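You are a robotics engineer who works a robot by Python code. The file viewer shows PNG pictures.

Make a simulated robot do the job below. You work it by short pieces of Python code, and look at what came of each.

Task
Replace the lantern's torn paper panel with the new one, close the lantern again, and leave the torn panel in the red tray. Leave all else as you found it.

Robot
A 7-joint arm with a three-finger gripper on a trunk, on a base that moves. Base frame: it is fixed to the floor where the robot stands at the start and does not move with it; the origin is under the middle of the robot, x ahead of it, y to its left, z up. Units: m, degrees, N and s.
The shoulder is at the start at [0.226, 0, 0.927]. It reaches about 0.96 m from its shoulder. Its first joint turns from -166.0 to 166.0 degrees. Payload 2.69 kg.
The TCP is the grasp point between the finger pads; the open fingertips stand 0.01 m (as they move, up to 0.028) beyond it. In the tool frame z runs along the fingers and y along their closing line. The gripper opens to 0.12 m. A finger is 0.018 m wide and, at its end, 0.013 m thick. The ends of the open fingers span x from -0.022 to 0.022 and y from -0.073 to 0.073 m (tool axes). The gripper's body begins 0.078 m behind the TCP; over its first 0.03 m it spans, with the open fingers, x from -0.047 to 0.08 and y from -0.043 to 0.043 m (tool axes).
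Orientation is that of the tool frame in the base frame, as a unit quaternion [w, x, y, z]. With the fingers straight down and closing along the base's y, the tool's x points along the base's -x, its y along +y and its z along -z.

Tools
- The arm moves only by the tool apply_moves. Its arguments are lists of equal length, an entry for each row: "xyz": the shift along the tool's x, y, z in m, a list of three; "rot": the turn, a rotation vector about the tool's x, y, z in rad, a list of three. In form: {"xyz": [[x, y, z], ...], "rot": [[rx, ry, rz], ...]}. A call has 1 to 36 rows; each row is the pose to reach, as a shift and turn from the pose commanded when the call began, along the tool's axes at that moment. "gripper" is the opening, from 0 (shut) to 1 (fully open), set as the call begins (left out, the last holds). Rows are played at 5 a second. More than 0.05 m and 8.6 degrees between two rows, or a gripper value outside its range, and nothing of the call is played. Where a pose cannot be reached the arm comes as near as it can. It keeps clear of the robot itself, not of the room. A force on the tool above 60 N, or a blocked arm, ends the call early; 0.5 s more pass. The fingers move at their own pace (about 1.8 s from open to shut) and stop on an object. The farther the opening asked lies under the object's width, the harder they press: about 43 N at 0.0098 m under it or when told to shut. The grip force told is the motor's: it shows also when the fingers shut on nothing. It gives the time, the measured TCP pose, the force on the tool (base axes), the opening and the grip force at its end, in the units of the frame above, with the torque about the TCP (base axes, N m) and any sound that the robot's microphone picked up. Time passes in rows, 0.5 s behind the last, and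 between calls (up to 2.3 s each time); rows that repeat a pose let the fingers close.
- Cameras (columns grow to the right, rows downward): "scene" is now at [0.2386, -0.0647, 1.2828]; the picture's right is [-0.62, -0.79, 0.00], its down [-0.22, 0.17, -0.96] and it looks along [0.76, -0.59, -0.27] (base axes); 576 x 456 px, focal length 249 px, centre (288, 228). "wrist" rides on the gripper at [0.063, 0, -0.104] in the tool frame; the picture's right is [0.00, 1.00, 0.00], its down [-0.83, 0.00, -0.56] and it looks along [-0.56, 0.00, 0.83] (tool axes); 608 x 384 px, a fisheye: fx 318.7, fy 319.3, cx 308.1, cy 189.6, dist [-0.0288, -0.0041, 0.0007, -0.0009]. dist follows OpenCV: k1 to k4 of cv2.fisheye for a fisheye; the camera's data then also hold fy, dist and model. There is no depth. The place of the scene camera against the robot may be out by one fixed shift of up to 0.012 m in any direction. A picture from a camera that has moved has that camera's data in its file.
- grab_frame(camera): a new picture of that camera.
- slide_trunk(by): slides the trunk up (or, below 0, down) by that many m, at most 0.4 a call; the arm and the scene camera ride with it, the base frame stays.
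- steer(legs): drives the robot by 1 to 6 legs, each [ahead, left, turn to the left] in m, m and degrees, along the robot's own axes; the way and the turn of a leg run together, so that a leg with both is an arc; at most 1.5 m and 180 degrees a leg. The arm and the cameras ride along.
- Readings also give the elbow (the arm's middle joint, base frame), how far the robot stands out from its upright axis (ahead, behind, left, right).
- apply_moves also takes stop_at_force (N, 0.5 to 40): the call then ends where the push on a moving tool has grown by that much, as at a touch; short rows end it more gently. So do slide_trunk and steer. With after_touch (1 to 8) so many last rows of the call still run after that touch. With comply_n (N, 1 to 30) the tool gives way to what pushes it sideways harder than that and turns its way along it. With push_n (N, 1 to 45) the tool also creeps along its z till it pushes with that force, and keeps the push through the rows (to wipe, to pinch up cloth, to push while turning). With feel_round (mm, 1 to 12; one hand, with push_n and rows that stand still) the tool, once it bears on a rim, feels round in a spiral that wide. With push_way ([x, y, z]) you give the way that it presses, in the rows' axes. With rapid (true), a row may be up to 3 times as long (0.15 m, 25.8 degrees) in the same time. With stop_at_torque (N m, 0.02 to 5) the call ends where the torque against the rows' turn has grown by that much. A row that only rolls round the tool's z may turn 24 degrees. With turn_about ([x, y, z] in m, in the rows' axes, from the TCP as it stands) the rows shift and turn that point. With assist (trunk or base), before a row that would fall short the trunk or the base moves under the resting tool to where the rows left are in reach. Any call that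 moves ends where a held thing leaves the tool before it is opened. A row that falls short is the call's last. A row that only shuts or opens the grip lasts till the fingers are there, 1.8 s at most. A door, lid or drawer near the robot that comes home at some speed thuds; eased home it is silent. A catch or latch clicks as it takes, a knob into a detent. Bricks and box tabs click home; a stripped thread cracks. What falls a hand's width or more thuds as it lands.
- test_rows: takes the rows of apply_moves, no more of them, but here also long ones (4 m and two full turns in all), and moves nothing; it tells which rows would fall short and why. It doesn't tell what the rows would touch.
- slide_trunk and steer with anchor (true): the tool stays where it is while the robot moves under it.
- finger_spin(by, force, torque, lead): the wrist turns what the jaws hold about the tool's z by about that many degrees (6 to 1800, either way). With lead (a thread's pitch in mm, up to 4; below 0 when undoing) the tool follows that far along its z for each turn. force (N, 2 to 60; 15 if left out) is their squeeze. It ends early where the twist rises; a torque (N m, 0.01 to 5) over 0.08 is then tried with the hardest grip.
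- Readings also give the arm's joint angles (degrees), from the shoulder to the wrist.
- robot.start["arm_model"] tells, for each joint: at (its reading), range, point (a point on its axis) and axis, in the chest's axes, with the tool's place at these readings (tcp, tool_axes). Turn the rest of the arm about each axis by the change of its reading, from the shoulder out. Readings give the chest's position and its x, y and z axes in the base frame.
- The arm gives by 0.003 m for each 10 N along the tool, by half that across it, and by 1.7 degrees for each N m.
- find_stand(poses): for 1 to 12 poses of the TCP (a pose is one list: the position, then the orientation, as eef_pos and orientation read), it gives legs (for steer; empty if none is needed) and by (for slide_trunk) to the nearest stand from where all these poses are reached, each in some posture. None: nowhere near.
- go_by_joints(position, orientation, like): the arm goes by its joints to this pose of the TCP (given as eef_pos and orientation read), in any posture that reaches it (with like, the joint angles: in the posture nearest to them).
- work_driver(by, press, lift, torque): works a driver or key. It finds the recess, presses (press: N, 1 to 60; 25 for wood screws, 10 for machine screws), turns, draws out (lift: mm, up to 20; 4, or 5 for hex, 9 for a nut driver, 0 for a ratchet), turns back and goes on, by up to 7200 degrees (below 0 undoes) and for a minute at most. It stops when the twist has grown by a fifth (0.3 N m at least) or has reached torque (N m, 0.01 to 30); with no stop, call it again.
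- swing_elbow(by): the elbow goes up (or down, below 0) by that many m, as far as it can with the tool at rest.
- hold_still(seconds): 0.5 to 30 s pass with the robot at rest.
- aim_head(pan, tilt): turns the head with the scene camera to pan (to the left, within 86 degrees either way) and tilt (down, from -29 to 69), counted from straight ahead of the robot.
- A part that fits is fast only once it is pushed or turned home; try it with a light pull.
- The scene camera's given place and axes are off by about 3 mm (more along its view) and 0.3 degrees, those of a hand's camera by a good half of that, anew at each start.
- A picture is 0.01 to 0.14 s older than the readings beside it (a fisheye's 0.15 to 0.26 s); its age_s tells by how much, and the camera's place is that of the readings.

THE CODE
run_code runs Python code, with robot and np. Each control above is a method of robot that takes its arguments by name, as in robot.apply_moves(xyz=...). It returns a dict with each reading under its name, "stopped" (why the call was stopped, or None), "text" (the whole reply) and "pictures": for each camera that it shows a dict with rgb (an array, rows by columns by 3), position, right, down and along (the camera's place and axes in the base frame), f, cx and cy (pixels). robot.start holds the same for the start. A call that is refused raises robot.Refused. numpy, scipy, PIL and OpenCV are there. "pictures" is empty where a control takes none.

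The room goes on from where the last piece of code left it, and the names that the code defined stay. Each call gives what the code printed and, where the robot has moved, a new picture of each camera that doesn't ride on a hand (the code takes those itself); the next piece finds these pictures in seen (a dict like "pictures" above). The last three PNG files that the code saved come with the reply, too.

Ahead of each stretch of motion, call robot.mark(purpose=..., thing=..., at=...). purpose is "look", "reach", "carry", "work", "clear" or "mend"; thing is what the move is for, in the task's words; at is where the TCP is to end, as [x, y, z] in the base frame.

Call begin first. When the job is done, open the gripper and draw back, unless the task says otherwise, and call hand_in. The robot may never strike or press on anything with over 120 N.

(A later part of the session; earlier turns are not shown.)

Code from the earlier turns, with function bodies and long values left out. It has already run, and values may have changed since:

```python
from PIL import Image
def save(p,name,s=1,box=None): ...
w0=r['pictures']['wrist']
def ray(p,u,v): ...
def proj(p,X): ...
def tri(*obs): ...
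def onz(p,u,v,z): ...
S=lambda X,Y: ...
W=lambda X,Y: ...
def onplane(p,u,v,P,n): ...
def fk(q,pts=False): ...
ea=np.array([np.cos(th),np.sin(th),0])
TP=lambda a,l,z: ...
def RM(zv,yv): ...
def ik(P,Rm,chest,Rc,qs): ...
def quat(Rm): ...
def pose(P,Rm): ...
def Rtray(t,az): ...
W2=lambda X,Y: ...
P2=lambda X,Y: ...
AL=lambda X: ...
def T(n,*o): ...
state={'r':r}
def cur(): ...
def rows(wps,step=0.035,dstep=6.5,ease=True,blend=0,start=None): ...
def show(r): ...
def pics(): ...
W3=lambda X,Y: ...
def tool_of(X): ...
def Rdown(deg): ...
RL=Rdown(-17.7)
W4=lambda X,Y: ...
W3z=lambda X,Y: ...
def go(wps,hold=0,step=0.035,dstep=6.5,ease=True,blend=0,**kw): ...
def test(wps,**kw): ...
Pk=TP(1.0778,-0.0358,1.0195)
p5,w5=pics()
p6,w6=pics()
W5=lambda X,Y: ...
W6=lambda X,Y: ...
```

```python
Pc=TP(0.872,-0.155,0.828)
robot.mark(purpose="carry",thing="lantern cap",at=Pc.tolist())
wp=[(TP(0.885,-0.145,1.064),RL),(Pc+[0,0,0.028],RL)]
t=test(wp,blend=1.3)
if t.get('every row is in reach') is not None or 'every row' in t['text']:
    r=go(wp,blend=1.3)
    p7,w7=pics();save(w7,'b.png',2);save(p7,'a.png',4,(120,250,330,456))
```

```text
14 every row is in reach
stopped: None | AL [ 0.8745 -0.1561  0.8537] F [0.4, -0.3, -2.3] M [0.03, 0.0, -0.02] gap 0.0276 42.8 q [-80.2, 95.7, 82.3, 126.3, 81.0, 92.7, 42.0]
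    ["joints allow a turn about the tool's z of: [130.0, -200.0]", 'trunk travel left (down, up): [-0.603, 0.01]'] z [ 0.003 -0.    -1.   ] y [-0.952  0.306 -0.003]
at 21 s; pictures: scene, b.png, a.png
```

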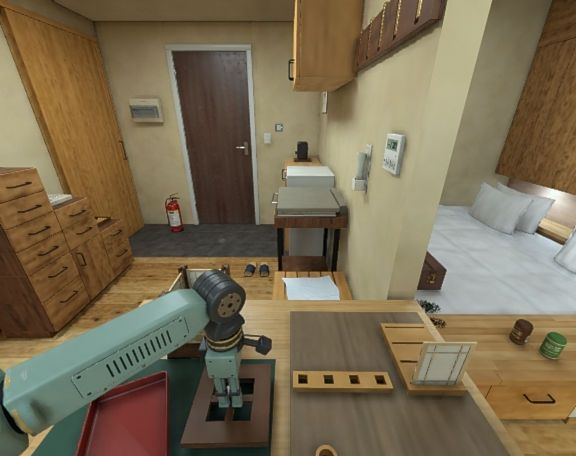

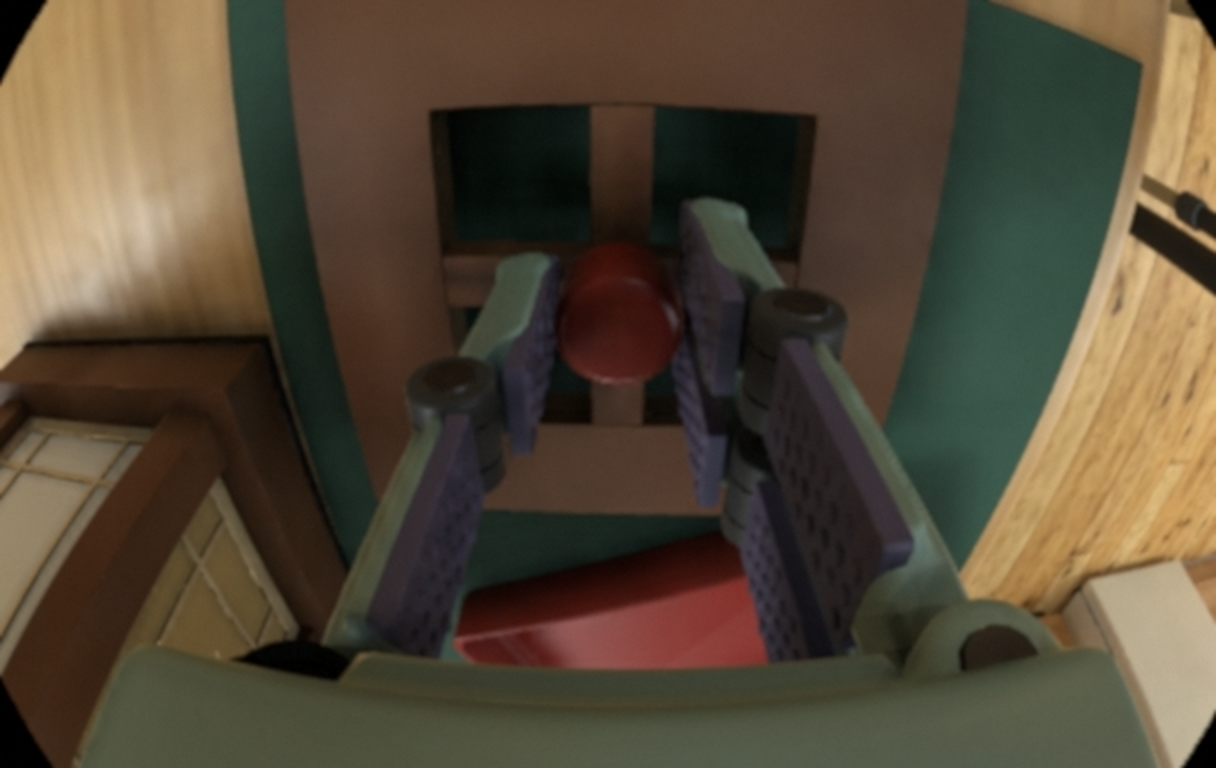

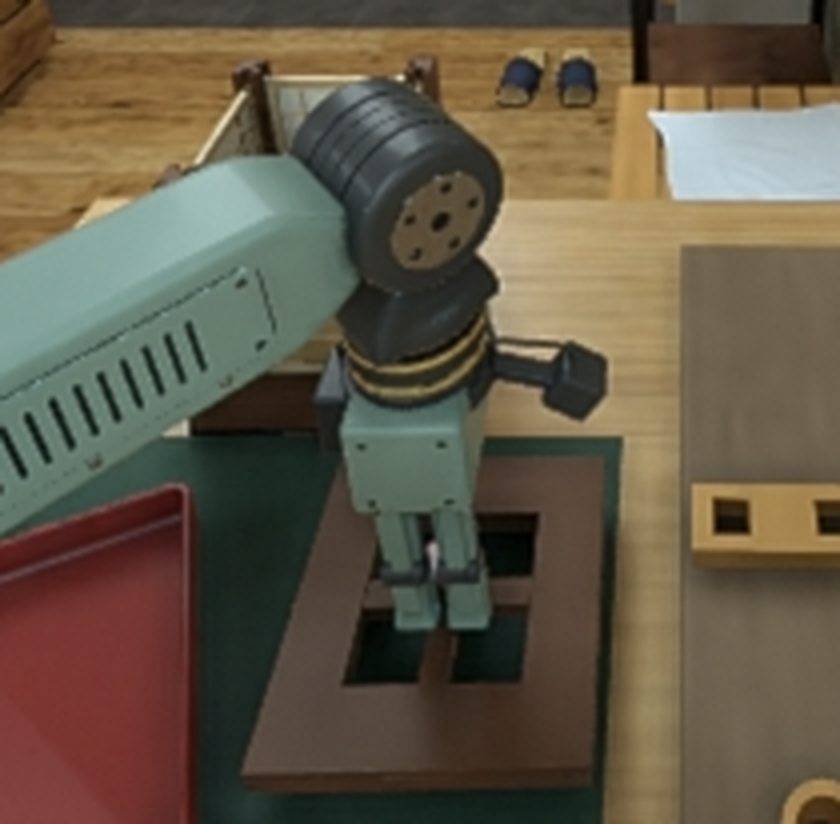

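```python
r=go([(Pc+[0,0,-0.008],RL)],step=0.004,ease=False,stop_at_force=3)
Pc_meas=cur();print(Pc_meas[0])
```

```text
stopped: stopped in row 7: the force on the tool changed by as much as was asked; the commanded pose now lies on the row's line, as far along as the tool got | AL [ 0.8724 -0.1557  0.8374] F [-0.1, -0.4, -1.0] M [0.01, 0.0, -0.03] gap 0.0276 42.7 q [-80.5, 94.6, 84.6, 127.0, 83.2, 91.4, 41.8]
    ["joints allow a turn about the tool's z of: [130.0, -210.0]", 'trunk travel left (down, up): [-0.603, 0.01]', "stopped in row 7: the force on the tool changed by as much as was asked; the commanded pose now lies on the row's line, as far along as the tool got"] z [ 0.003 -0.    -1.   ] y [-0.952  0.306 -0.003]
[ 0.7719 -0.4353  0.8374]
at 23 s; pictures: scene
```

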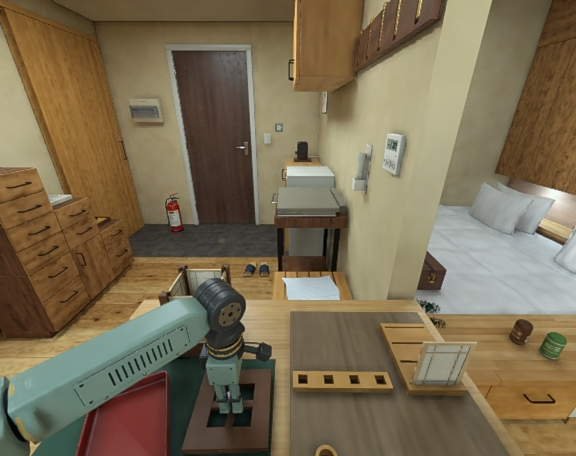

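```python
robot.mark(purpose="clear",thing="lantern cap",at=Pc_meas[0].tolist())
state['cmd']=(TP(0.872,-0.155,0.8374),RL)
r=go([(TP(0.872,-0.155,0.8370),RL)],hold=2,gripper=0.42)
p8,w8=pics()
Ph=TP(1.018,-0.06,1.055)
robot.mark(purpose="reach",thing="torn paper panel",at=Ph.tolist())
r=go([(TP(0.872,-0.155,0.93),RL),(TP(0.92,-0.125,1.05),RL),(Ph,RL)],blend=1.2)
p9,w9=pics();save(w9,'b.png',2);save(p9,'a.png',5,(130,230,300,456));save(w8,'c.png',1)
```

```text
stopped: None | AL [ 0.8727 -0.1536  0.8364] F [0.2, -0.3, 0.8] M [0.0, -0.02, -0.02] gap 0.0503 0.1 q [-80.6, 94.6, 84.6, 126.9, 83.2, 91.4, 42.0]
    ['mean force: [0.01, 0.04, 0.24]', "joints allow a turn about the tool's z of: [130.0, -210.0]", 'trunk travel left (down, up): [-0.603, 0.01]'] z [ 0.003 -0.    -1.   ] y [-0.952  0.306 -0.003]
stopped: None | AL [ 1.0159 -0.0608  1.0551] F [0.3, 0.2, -0.8] M [0.02, -0.01, 0.01] gap 0.0503 0.1 q [-62.7, 109.9, 73.5, 75.8, 73.5, 110.0, 69.6]
    ["joints allow a turn about the tool's z of: [100.0, -240.0]", 'trunk travel left (down, up): [-0.603, 0.01]'] z [-0.003 -0.002 -1.   ] y [-0.952  0.306  0.002]
at 27 s; pictures: scene, b.png, a.png, c.png
```

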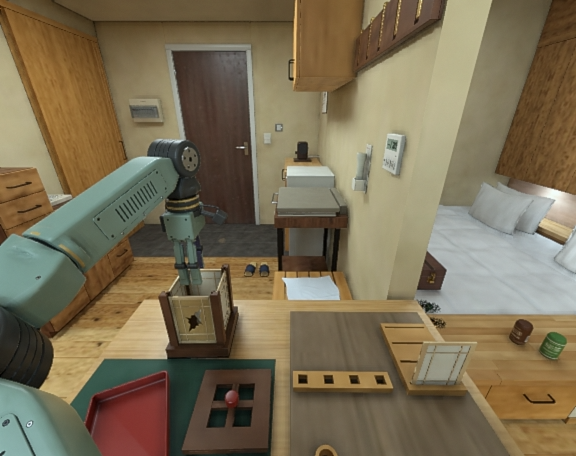

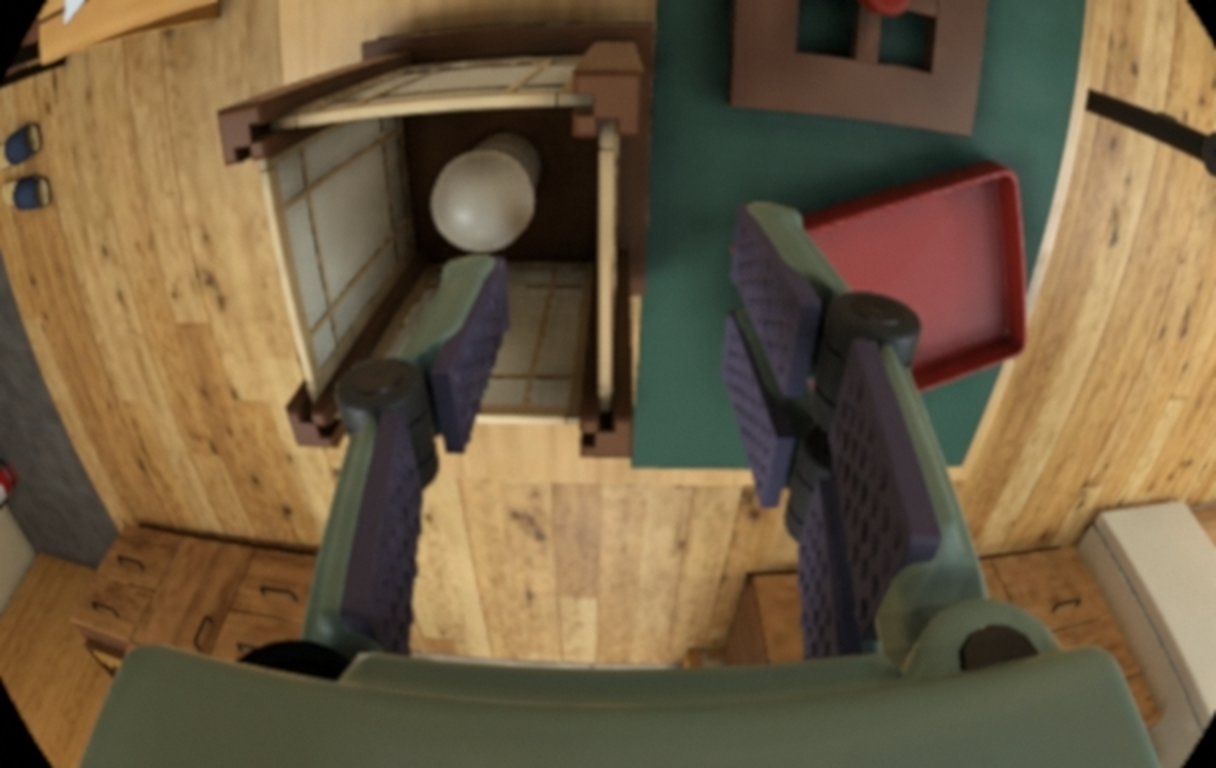

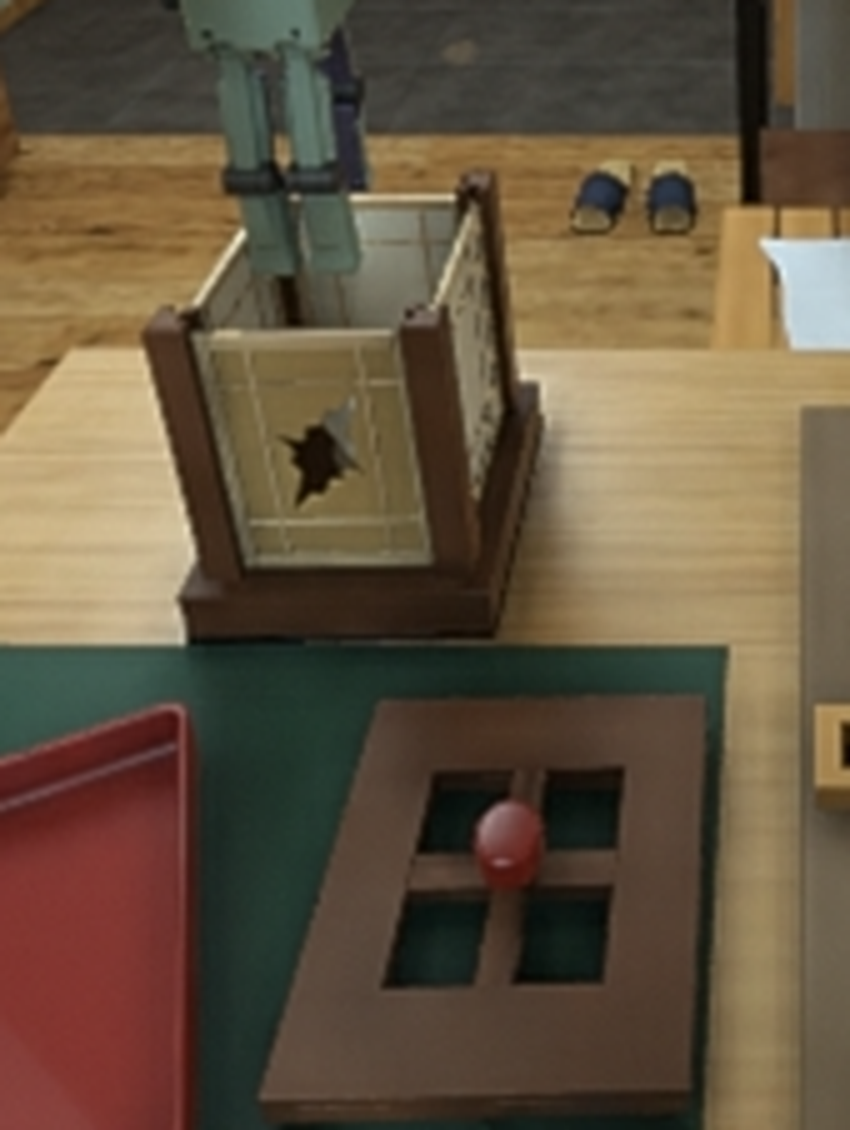

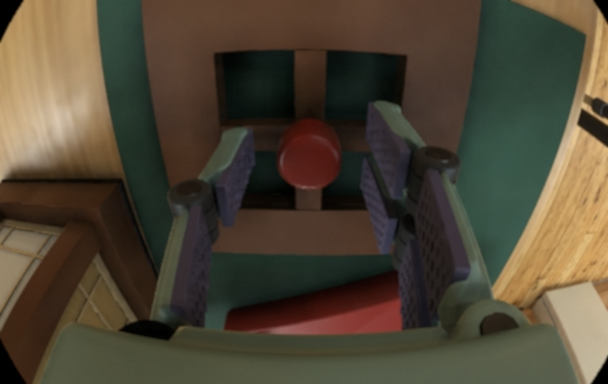

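```python
def avg(cam,n=4):
    ps=[robot.grab_frame(camera=cam)['pictures'][cam] for _ in range(n)]
    p=dict(ps[0]);p['rgb']=np.mean([q['rgb'] for q in ps],0).round().astype(np.uint8);return p
def zoom(p,name,box,s,gamma=0.75):
    a=(255*(p['rgb']/255.)**gamma).astype(np.uint8)
    im=Image.fromarray(a).crop(box);im.resize((im.width*s,im.height*s),Image.BICUBIC).save(name)
w9=avg('wrist');p9=avg('scene')
zoom(w9,'a.png',(275,10,335,90),12);zoom(w9,'b.png',(275,175,335,240),14);zoom(p9,'c.png',(152,255,240,315),12)
print({k:v for k,v in w9.items() if k!='rgb'})
```

```text
{'position': array([ 0.9203, -0.4528,  1.1594]), 'right': array([-0.9536,  0.3012,  0.0013]), 'down': array([0.2514, 0.794 , 0.5534]), 'along': array([ 0.1657,  0.528 , -0.8329]), 'f': 318.7, 'cx': 308.1, 'cy': 189.6, 'fy': 319.3, 'dist': array([-0.0288, -0.0041,  0.0007, -0.0009]), 'model': 'fisheye', 'age_s': 0.182}
at 27 s; pictures: a.png, b.png, c.png
```

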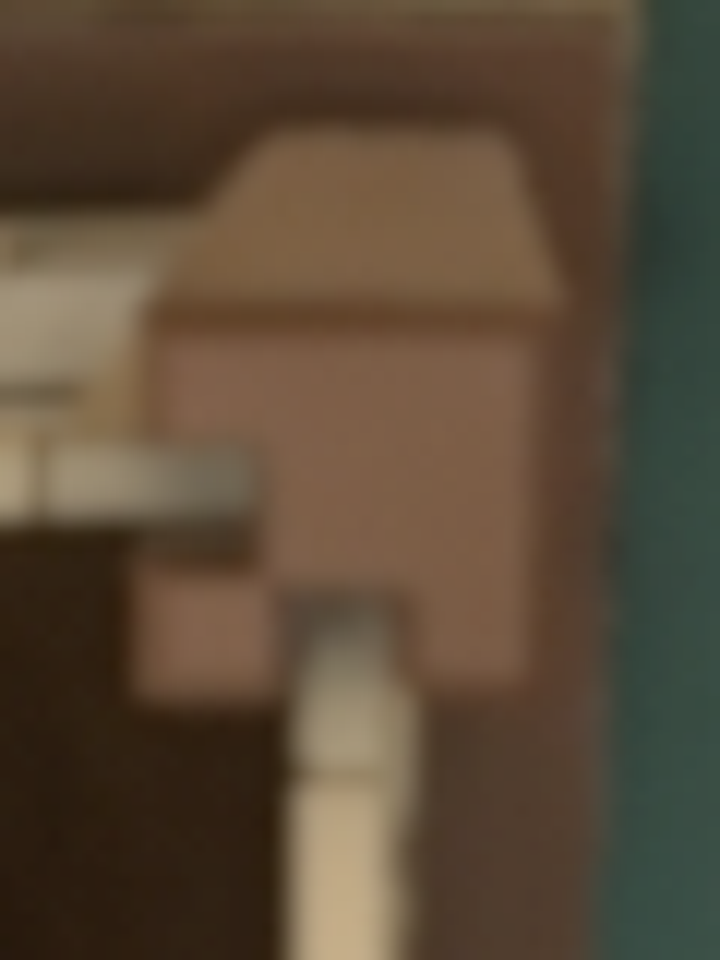

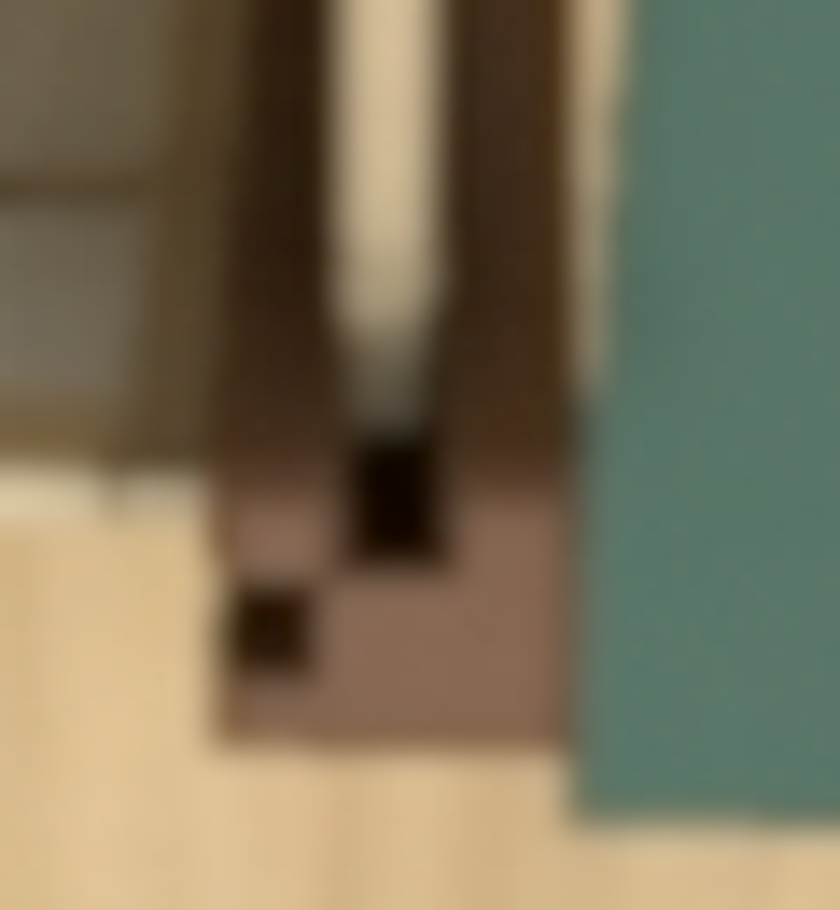

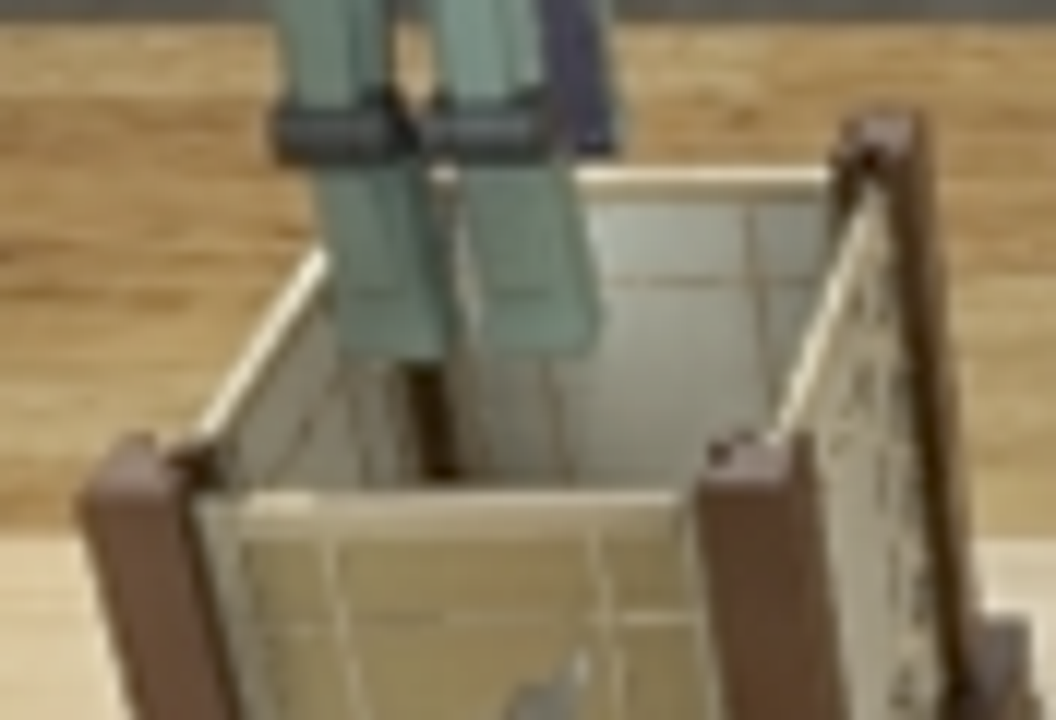

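```python
Za=lambda X,Y:(w9,275+X/12-.5,10+Y/12-.5)
Zb=lambda X,Y:(w9,275+X/14-.5,175+Y/14-.5)
Zc=lambda X,Y:(p9,152+X/12-.5,255+Y/12-.5)
W9=lambda X,Y:(w9,X/2-.5,Y/2-.5)
T('NR post',Za(345,510),Zc(750,460));T('NL post',Zb(395,620),Zc(140,468));T('FR post',W9(245,138),Zc(882,130))
T('knob',W9(884,2),(p9,130+510/5-.5,230+830/5-.5))
T('panel top left end',Zb(388,330),Zc(200,498))
for z in (0.975,0.98,0.985):
    c=[AL(onz(*o,z)) for o in (Za(535,335),Zb(570,745),W9(298,443),W9(222,115))]
    print(z,c,np.mean(c,0))
    print('   grooves R',[AL(onz(*Za(x,y),z)) for x,y in [(275,590),(412,590),(412,690)]],'L',[AL(onz(*Zb(x,y),z)) for x,y in [(345,568),(447,568),(447,490)]])
for z in (0.96,0.965,0.97):
    print(z,[AL(onz(*o,z)) for o in (Za(287,900),Za(395,900),Zb(330,100),Zb(445,100))])
```

```text
NR post [ 0.9311 -0.4244  0.9851] [ 1.019  -0.0928  0.9851] [0.0035, 0.0035]
NL post [ 0.9695 -0.3103  0.9806] [1.0176 0.0276 0.9806] [0.0053, 0.0053]
FR post [ 1.0307 -0.4598  0.9948] [ 1.1247 -0.0933  0.9948] [0.0016, 0.0016]
knob [ 0.781  -0.4274  0.8272] [ 0.8784 -0.1452  0.8272] [0.0004, 0.0004]
panel top left end [ 0.9661 -0.3212  0.9726] [1.018  0.0162 0.9726] [0.0064, 0.0064]
0.975 [array([ 1.0112, -0.1037,  0.975 ]), array([1.0078, 0.0338, 0.975 ]), array([1.1454, 0.0344, 0.975 ]), array([ 1.1466, -0.1007,  0.975 ])] [ 1.07775 -0.03405  0.975  ]
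   grooves R [array([ 1.0231, -0.0905,  0.975 ]), array([ 1.0166, -0.0907,  0.975 ]), array([ 1.0164, -0.0857,  0.975 ])] L [array([1.0201, 0.0219, 0.975 ]), array([1.0148, 0.0217, 0.975 ]), array([1.015 , 0.0166, 0.975 ])]
0.98 [array([ 1.0114, -0.1043,  0.98  ]), array([1.008 , 0.0295, 0.98  ]), array([1.142 , 0.0301, 0.98  ]), array([ 1.1431, -0.1014,  0.98  ])] [ 1.076125 -0.036525  0.98    ]
   grooves R [array([ 1.023 , -0.0914,  0.98  ]), array([ 1.0166, -0.0916,  0.98  ]), array([ 1.0165, -0.0867,  0.98  ])] L [array([1.0201, 0.018 , 0.98  ]), array([1.0148, 0.0178, 0.98  ]), array([1.015 , 0.0128, 0.98  ])]
0.985 [array([ 1.0116, -0.1047,  0.985 ]), array([1.0083, 0.0253, 0.985 ]), array([1.1385, 0.0259, 0.985 ]), array([ 1.1396, -0.102 ,  0.985 ])] [ 1.0745   -0.038875  0.985   ]
   grooves R [array([ 1.0229, -0.0923,  0.985 ]), array([ 1.0167, -0.0925,  0.985 ]), array([ 1.0165, -0.0878,  0.985 ])] L [array([1.02 , 0.014, 0.985]), array([1.015 , 0.0138, 0.985 ]), array([1.0151, 0.009 , 0.985 ])]
0.96 [array([ 1.0226, -0.0708,  0.96  ]), array([ 1.0168, -0.0709,  0.96  ]), array([1.0215, 0.0024, 0.96  ]), array([1.0154, 0.0022, 0.96  ])]
0.965 [array([ 1.0224, -0.0721,  0.965 ]), array([ 1.0168, -0.0723,  0.965 ]), array([ 1.0214e+00, -7.0000e-04,  9.6500e-01]), array([ 1.0156e+00, -9.0000e-04,  9.6500e-01])]
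0.97 [array([ 1.0223, -0.0734,  0.97  ]), array([ 1.0169, -0.0735,  0.97  ]), array([ 1.0214, -0.0038,  0.97  ]), array([ 1.0156, -0.0041,  0.97  ])]
at 27 s; pictures: none, as the robot has not moved
```

```python
RP=Rdown(-18.1)
Pp=TP(1.0187,-0.036,0.977)
robot.mark(purpose="reach",thing="torn paper panel",at=Pp.tolist())
r=go([(Pp+[0,0,0.04],RP),(Pp,RP)],step=0.02,blend=0.8,gripper=0.22)
w10=avg('wrist');p10=avg('scene');save(w10,'b.png',2);zoom(p10,'a.png',(152,255,240,345),10)
print(proj(w10,TP(1.0198,-0.085,0.968))*2,proj(w10,TP(1.0175,0.013,0.968))*2)
```

```text
stopped: None | AL [ 1.0181 -0.0355  0.9773] F [-0.3, 0.3, -0.8] M [0.04, -0.03, 0.03] gap 0.0264 0.0 q [-66.7, 106.0, 80.2, 81.4, 75.2, 101.7, 71.5]
    ["joints allow a turn about the tool's z of: [100.0, -250.0]", 'trunk travel left (down, up): [-0.603, 0.01]'] z [-0.002 -0.001 -1.   ] y [-0.949  0.314  0.001]
[610.87968009  74.92490146] [612.47814376 496.74025775]
at 28 s; pictures: scene, b.png, a.png
```

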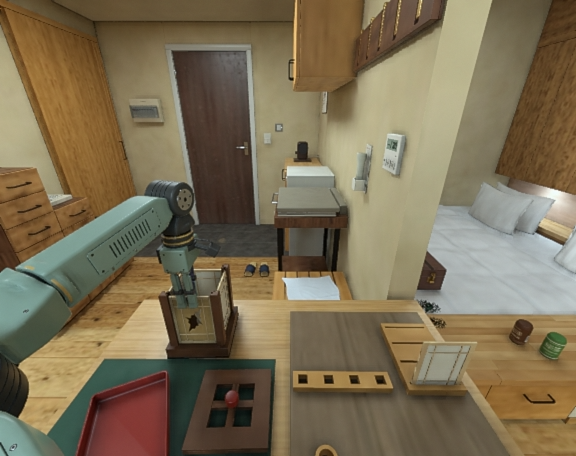

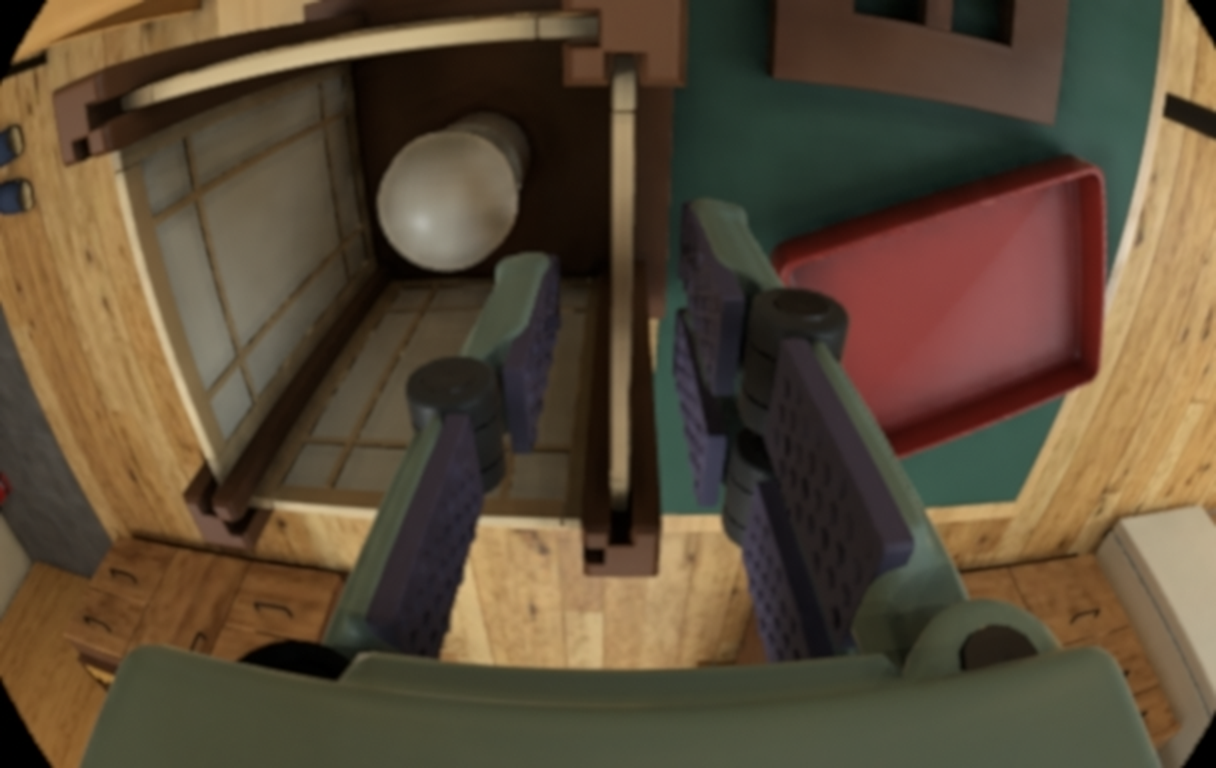

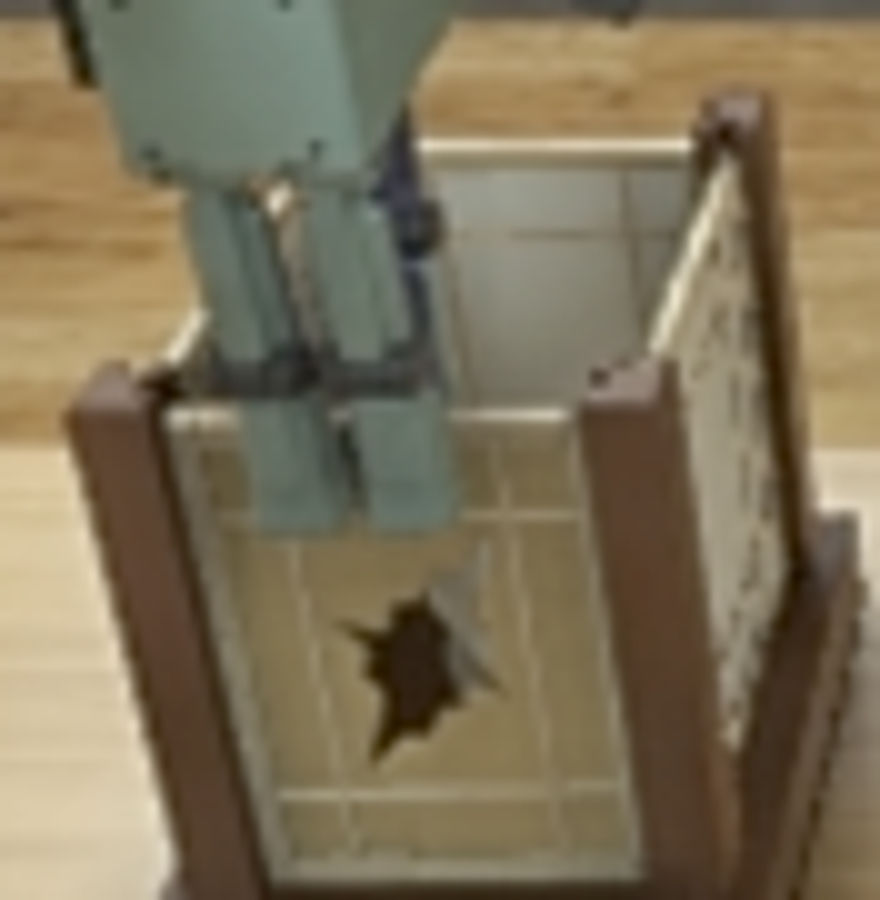

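```python
def recam(p,P,Rm):
    q=dict(p);s=0.557;c=np.sqrt(1-s*s)
    q['position']=P+Rm@np.array([0.063,-0.0004,-0.104]);q['right']=Rm[:,1];q['down']=Rm@np.array([-c,0,-s]);q['along']=Rm@np.array([-s,0,c]);return q
w9c=recam(w9,Ph,RL);w10c=recam(w10,Pp,RP)
zoom(w10,'a.png',(275,0,350,70),12);zoom(w10,'b.png',(280,230,340,295),14)
Pp2=Pp-0.0004*ea
r=go([(Pp2,RP)],hold=4,gripper=0.0)
w11=avg('wrist');save(w11,'c.png',2)
```

```text
stopped: None | AL [ 1.0181 -0.0356  0.9772] F [0.1, -0.3, 0.9] M [0.0, 0.09, 0.04] gap 0.0038 40.6 q [-66.6, 106.0, 80.2, 81.3, 75.2, 101.8, 71.5]
    ['mean force: [-0.6, 0.25, 0.1]', "joints allow a turn about the tool's z of: [100.0, -250.0]", 'trunk travel left (down, up): [-0.603, 0.01]'] z [-0.003  0.    -1.   ] y [-0.95   0.313  0.003]
at 30 s; pictures: scene, a.png, b.png, c.png
```

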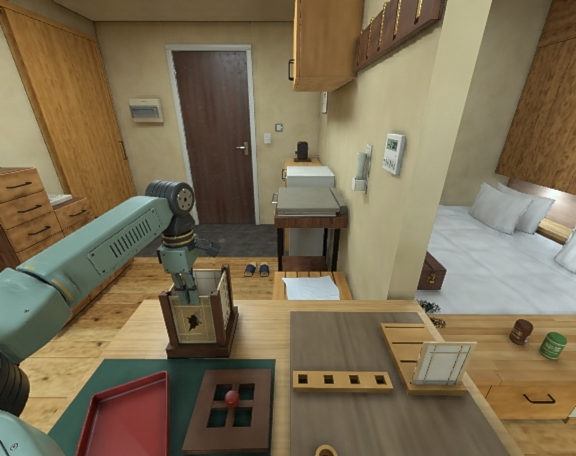

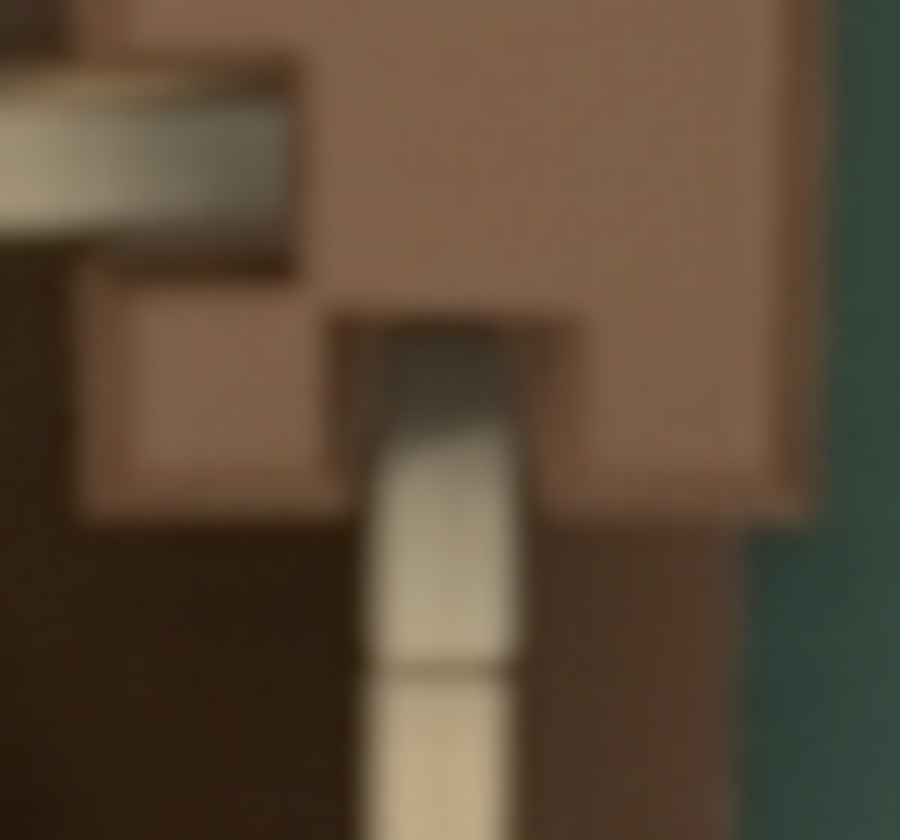

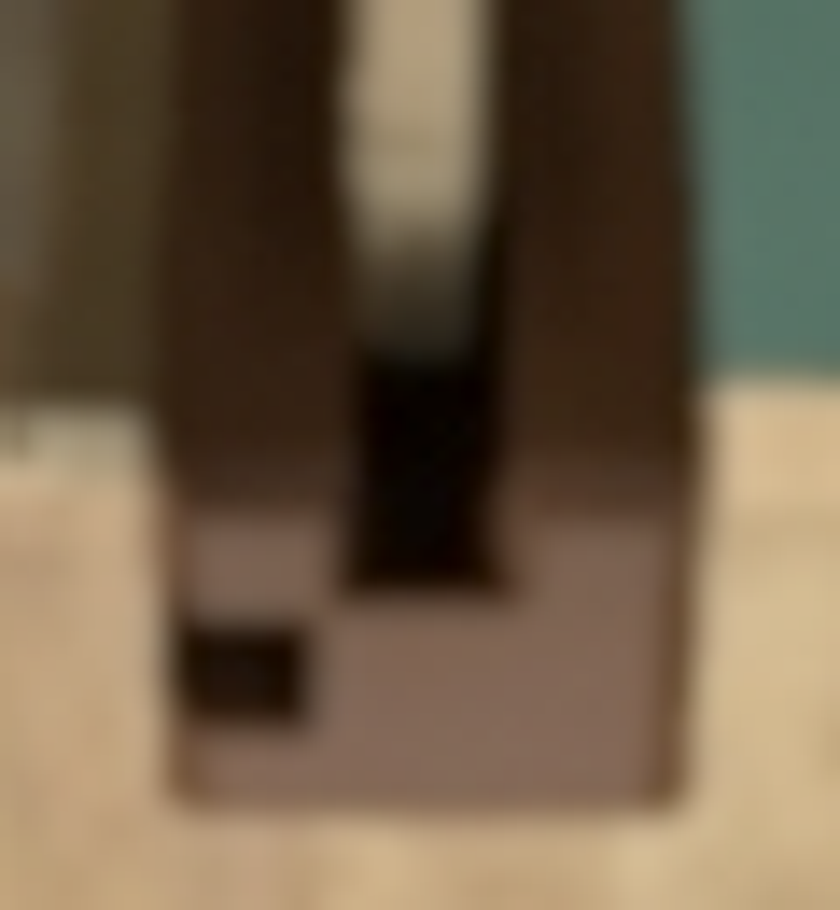

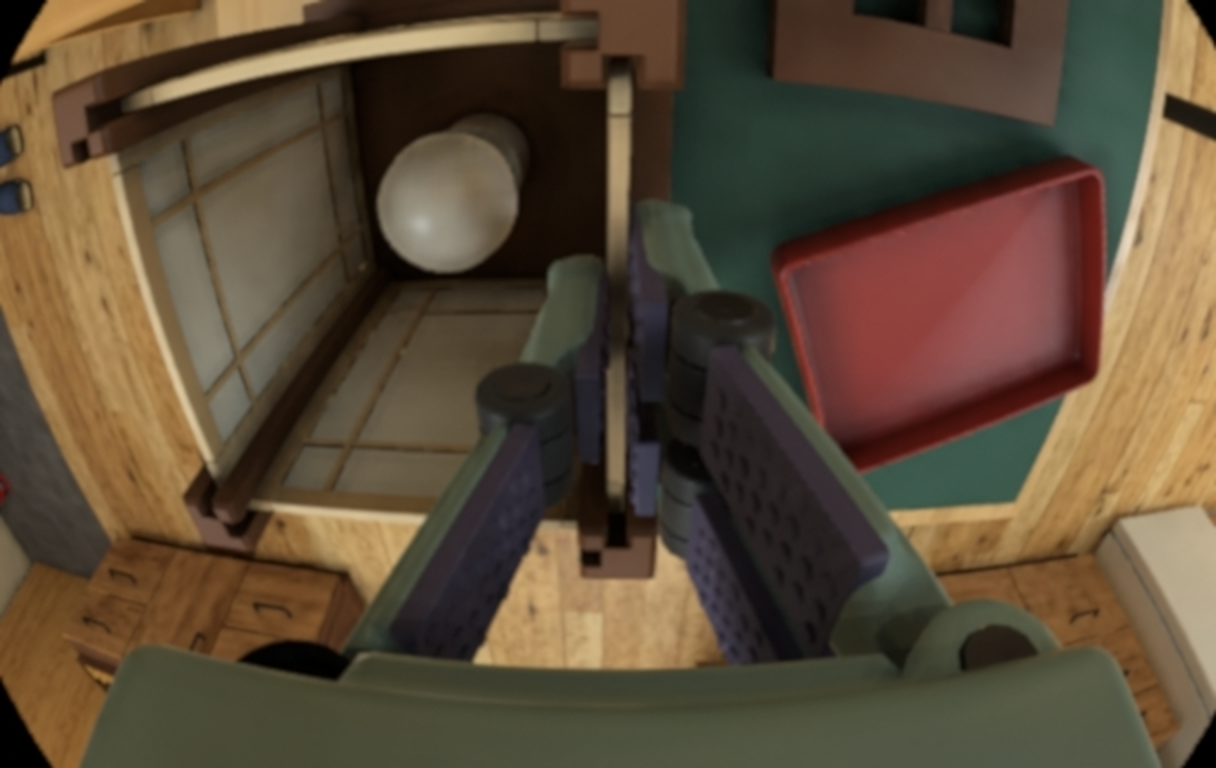

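```python
Pup=Pp2+[0,0,0.18]
test([(Pup,RP)])
robot.mark(purpose="work",thing="torn paper panel",at=Pup.tolist())
r=go([(Pp2+[0,0,0.045],RP)],step=0.008,stop_at_force=8)
w12=avg('wrist');p12=avg('scene');save(w12,'b.png',2);zoom(p12,'a.png',(152,245,245,365),8)
```

```text
7 every row is in reach
stopped: None | AL [ 1.0178 -0.0355  1.0219] F [0.2, 0.5, 0.0] M [0.02, 0.01, -0.01] gap 0.0038 41.3 q [-65.4, 109.3, 78.0, 77.2, 73.1, 105.3, 72.9]
    ["joints allow a turn about the tool's z of: [100.0, -250.0]", 'trunk travel left (down, up): [-0.603, 0.01]'] z [-0.002 -0.001 -1.   ] y [-0.949  0.314  0.001]
at 33 s; pictures: scene, b.png, a.png
```

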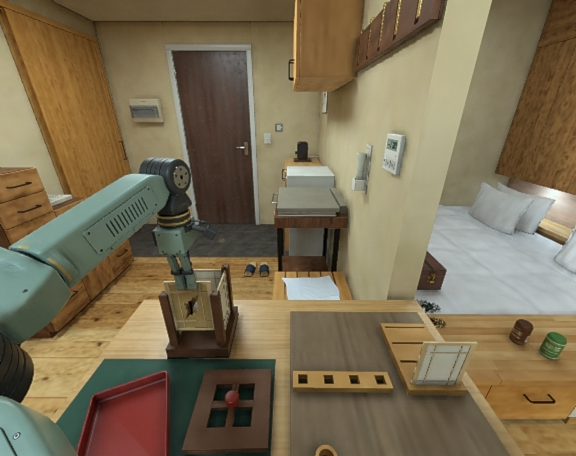

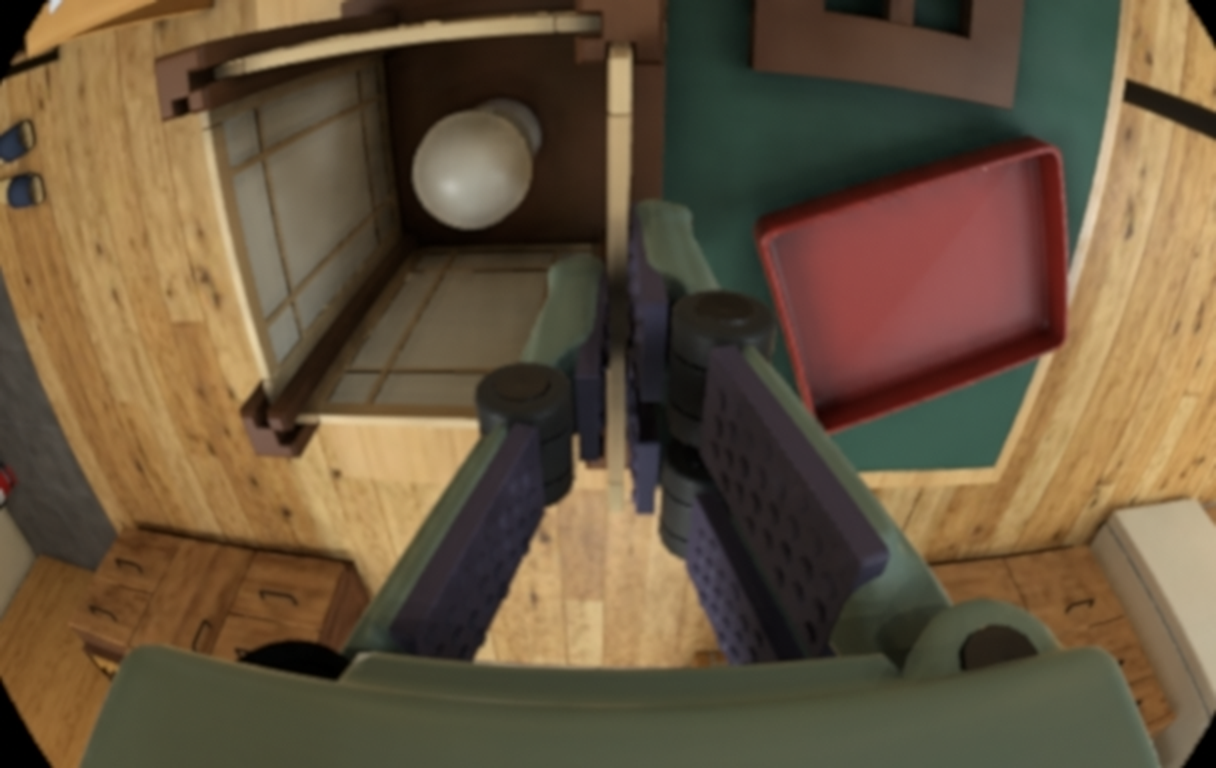

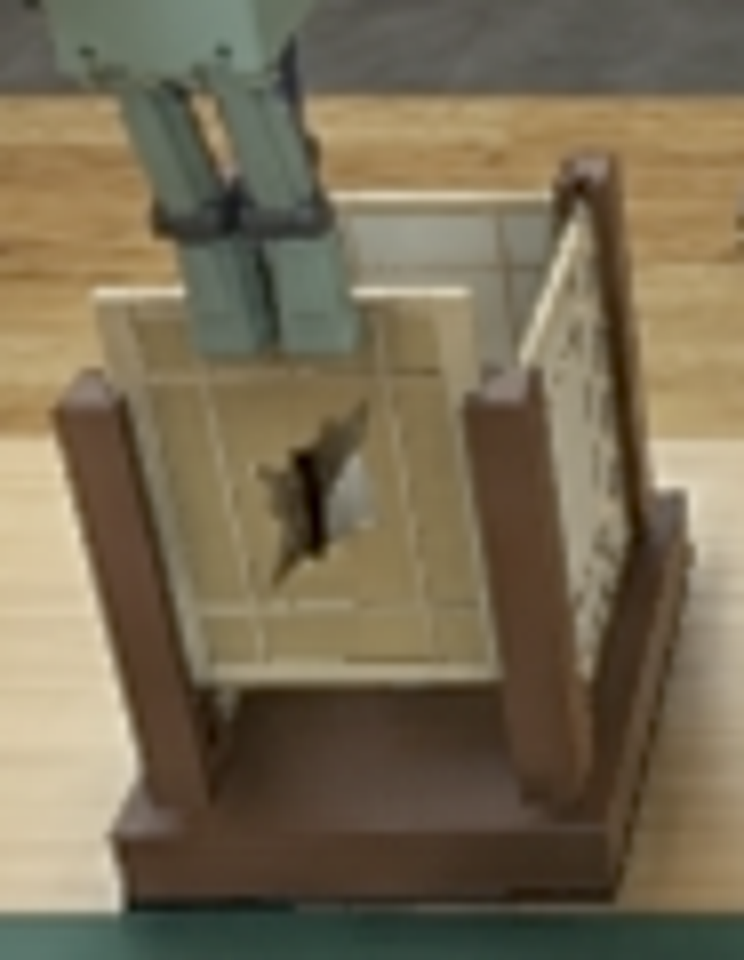

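```python
r=go([(Pup,RP)],step=0.016)
w13=avg('wrist');p13=avg('scene');save(w13,'b.png',2);zoom(p13,'a.png',(135,190,245,365),6)
```

```text
stopped: None | AL [ 1.0173 -0.0371  1.157 ] F [-0.6, -0.4, -0.6] M [-0.01, -0.01, -0.01] gap 0.0038 40.3 q [-57.4, 122.0, 78.8, 56.0, 67.3, 115.6, 82.0]
    ["joints allow a turn about the tool's z of: [90.0, -250.0]", 'trunk travel left (down, up): [-0.603, 0.01]'] z [-0.002 -0.001 -1.   ] y [-0.949  0.314  0.001]
at 35 s; pictures: scene, b.png, a.png
```

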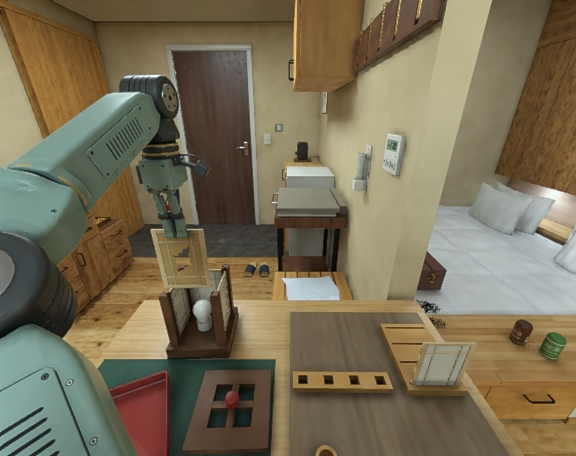

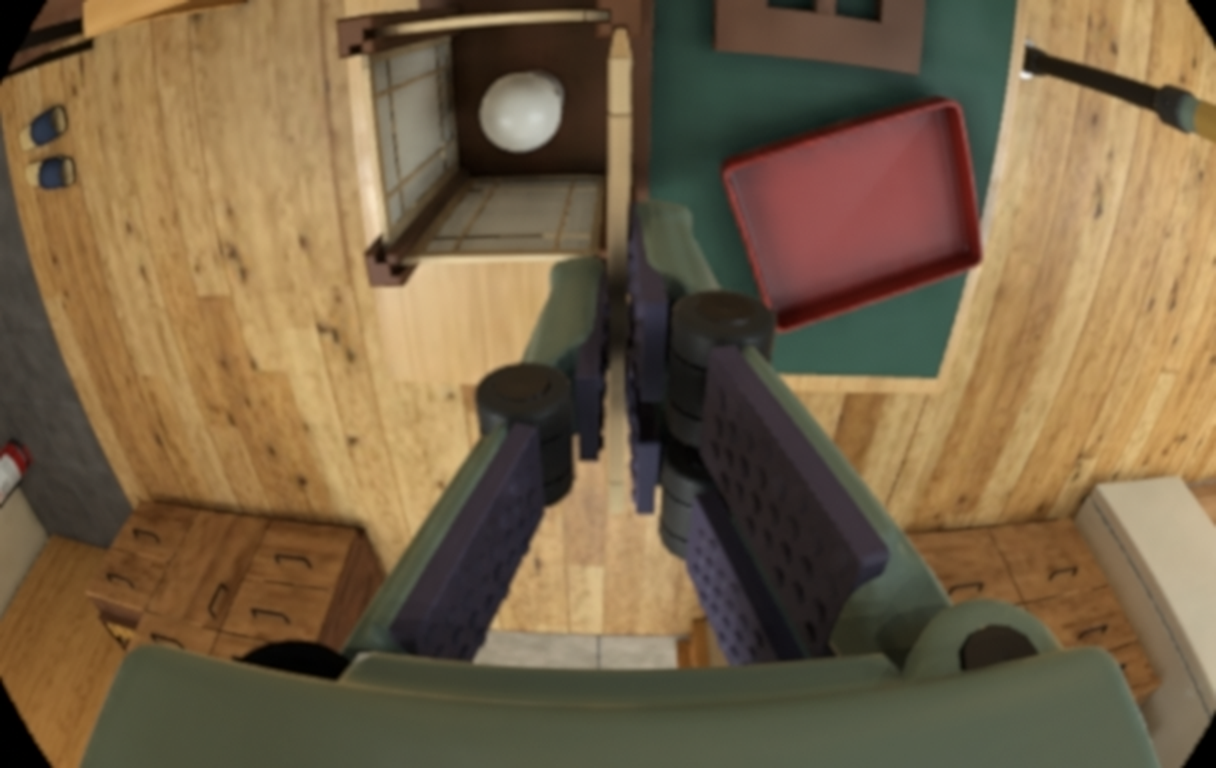

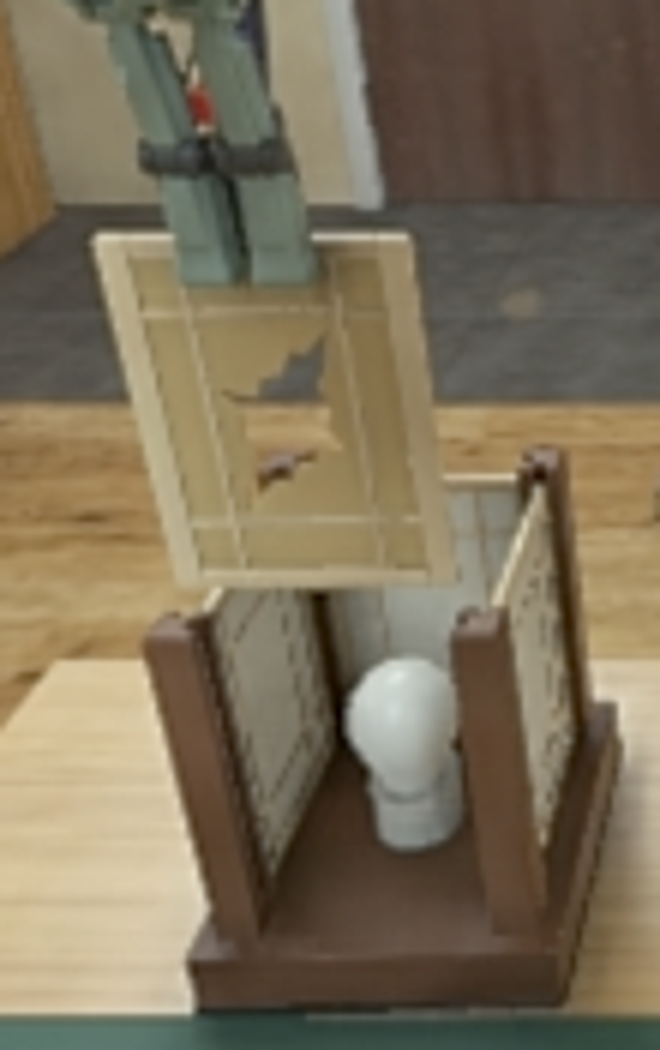

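```python
w13c=recam(w13,Pup,RP);w12c=recam(w12,Pp2+[0,0,0.045],RP);w11c=recam(w11,Pp2,RP)
Wc=lambda p,X,Y:(p,X/2-.5,Y/2-.5)
for n,a,b in [('FR',(773,258),(722,165)),('NR',(1101,168),(959,99)),('NL',(1100,377),(981,263)),('FL',(862,471),(779,332))]:
    print(n,[ (z,AL(onz(*Wc(w11c,*a),z))[:2],AL(onz(*Wc(w13c,*b),z))[:2]) for z in (0.81,)]);T(n,Wc(w11c,*a),Wc(w13c,*b))
n=RP[:,1]
for nm,(X,Y) in dict(TL=(92,236),TR=(412,234),BL=(178,586),BR=(458,584),postL=(170,622),postR=(480,620)).items():
    print(nm,AL(onplane(p13,135+X/6-.5,190+Y/6-.5,Pup,n)))
# in-hand ends
for v in (45,117,510): print(v,(RP.T@(onz(*Wc(w12c,620,v),Pp2[2]+0.045-0.009)-Pp2-[0,0,0.045])).round(4))
print((RP.T@(onz(*Wc(w13c,620,27),Pup[2]-0.159)-Pup)).round(4))
T('joint line',(w9c,275+340/12-.5,10+773/12-.5),(w10c,275+440/12-.5,668/12-.5))
T('NL groove end',(w9c,275+396/14-.5,175+568/14-.5),(w10c,280+430/14-.5,230+595/14-.5))
T('NR groove end',(w9c,275+344/12-.5,10+590/12-.5),(w10c,275+452/12-.5,318/12-.5))
```

```text
FR [(0.81, array([0.9447, 0.0124]), array([0.9416, 0.0142]))]
FR [ 0.8928 -0.2926  0.7933] [0.9393 0.0189 0.7933] [0.0008, 0.0008]
NR [(0.81, array([ 0.7595, -0.0595]), array([ 0.7571, -0.0611]))]
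NR [ 0.6921 -0.3056  0.8047] [ 0.7542 -0.0597  0.8047] [0.0009, 0.0009]
NL [(0.81, array([0.7001, 0.0735]), array([0.7025, 0.0754]))]
NL [ 0.6883 -0.1634  0.8124] [0.7036 0.0733 0.8124] [0.0013, 0.0013]
FL [(0.81, array([0.8662, 0.1459]), array([0.8803, 0.1525]))]
FL [ 0.8751 -0.1558  0.8198] [0.8774 0.1422 0.8198] [0.0076, 0.0076]
TL [1.017  0.0253 1.1544]
TR [ 1.0194 -0.0862  1.1542]
BL [1.017  0.0253 1.0043]
BR [ 1.0193 -0.0835  1.0037]
postL [1.0169 0.032  0.987 ]
postR [ 1.0194 -0.09    0.9861]
45 [0.0561 0.0001 0.009 ]
117 [0.0428 0.0001 0.009 ]
510 [-0.052   0.0003  0.009 ]
[0.0545 0.0007 0.159 ]
joint line [ 0.9348 -0.4184  1.0009] [ 1.0206 -0.0859  1.0009] [0.0013, 0.0013]
NL groove end [ 0.9694 -0.3129  0.9721] [1.0183 0.0251 0.9721] [0.0016, 0.0016]
NR groove end [ 0.9325 -0.4249  0.9942] [ 1.0205 -0.0928  0.9942] [0.0014, 0.0014]
at 35 s; pictures: none, as the robot has not moved
```

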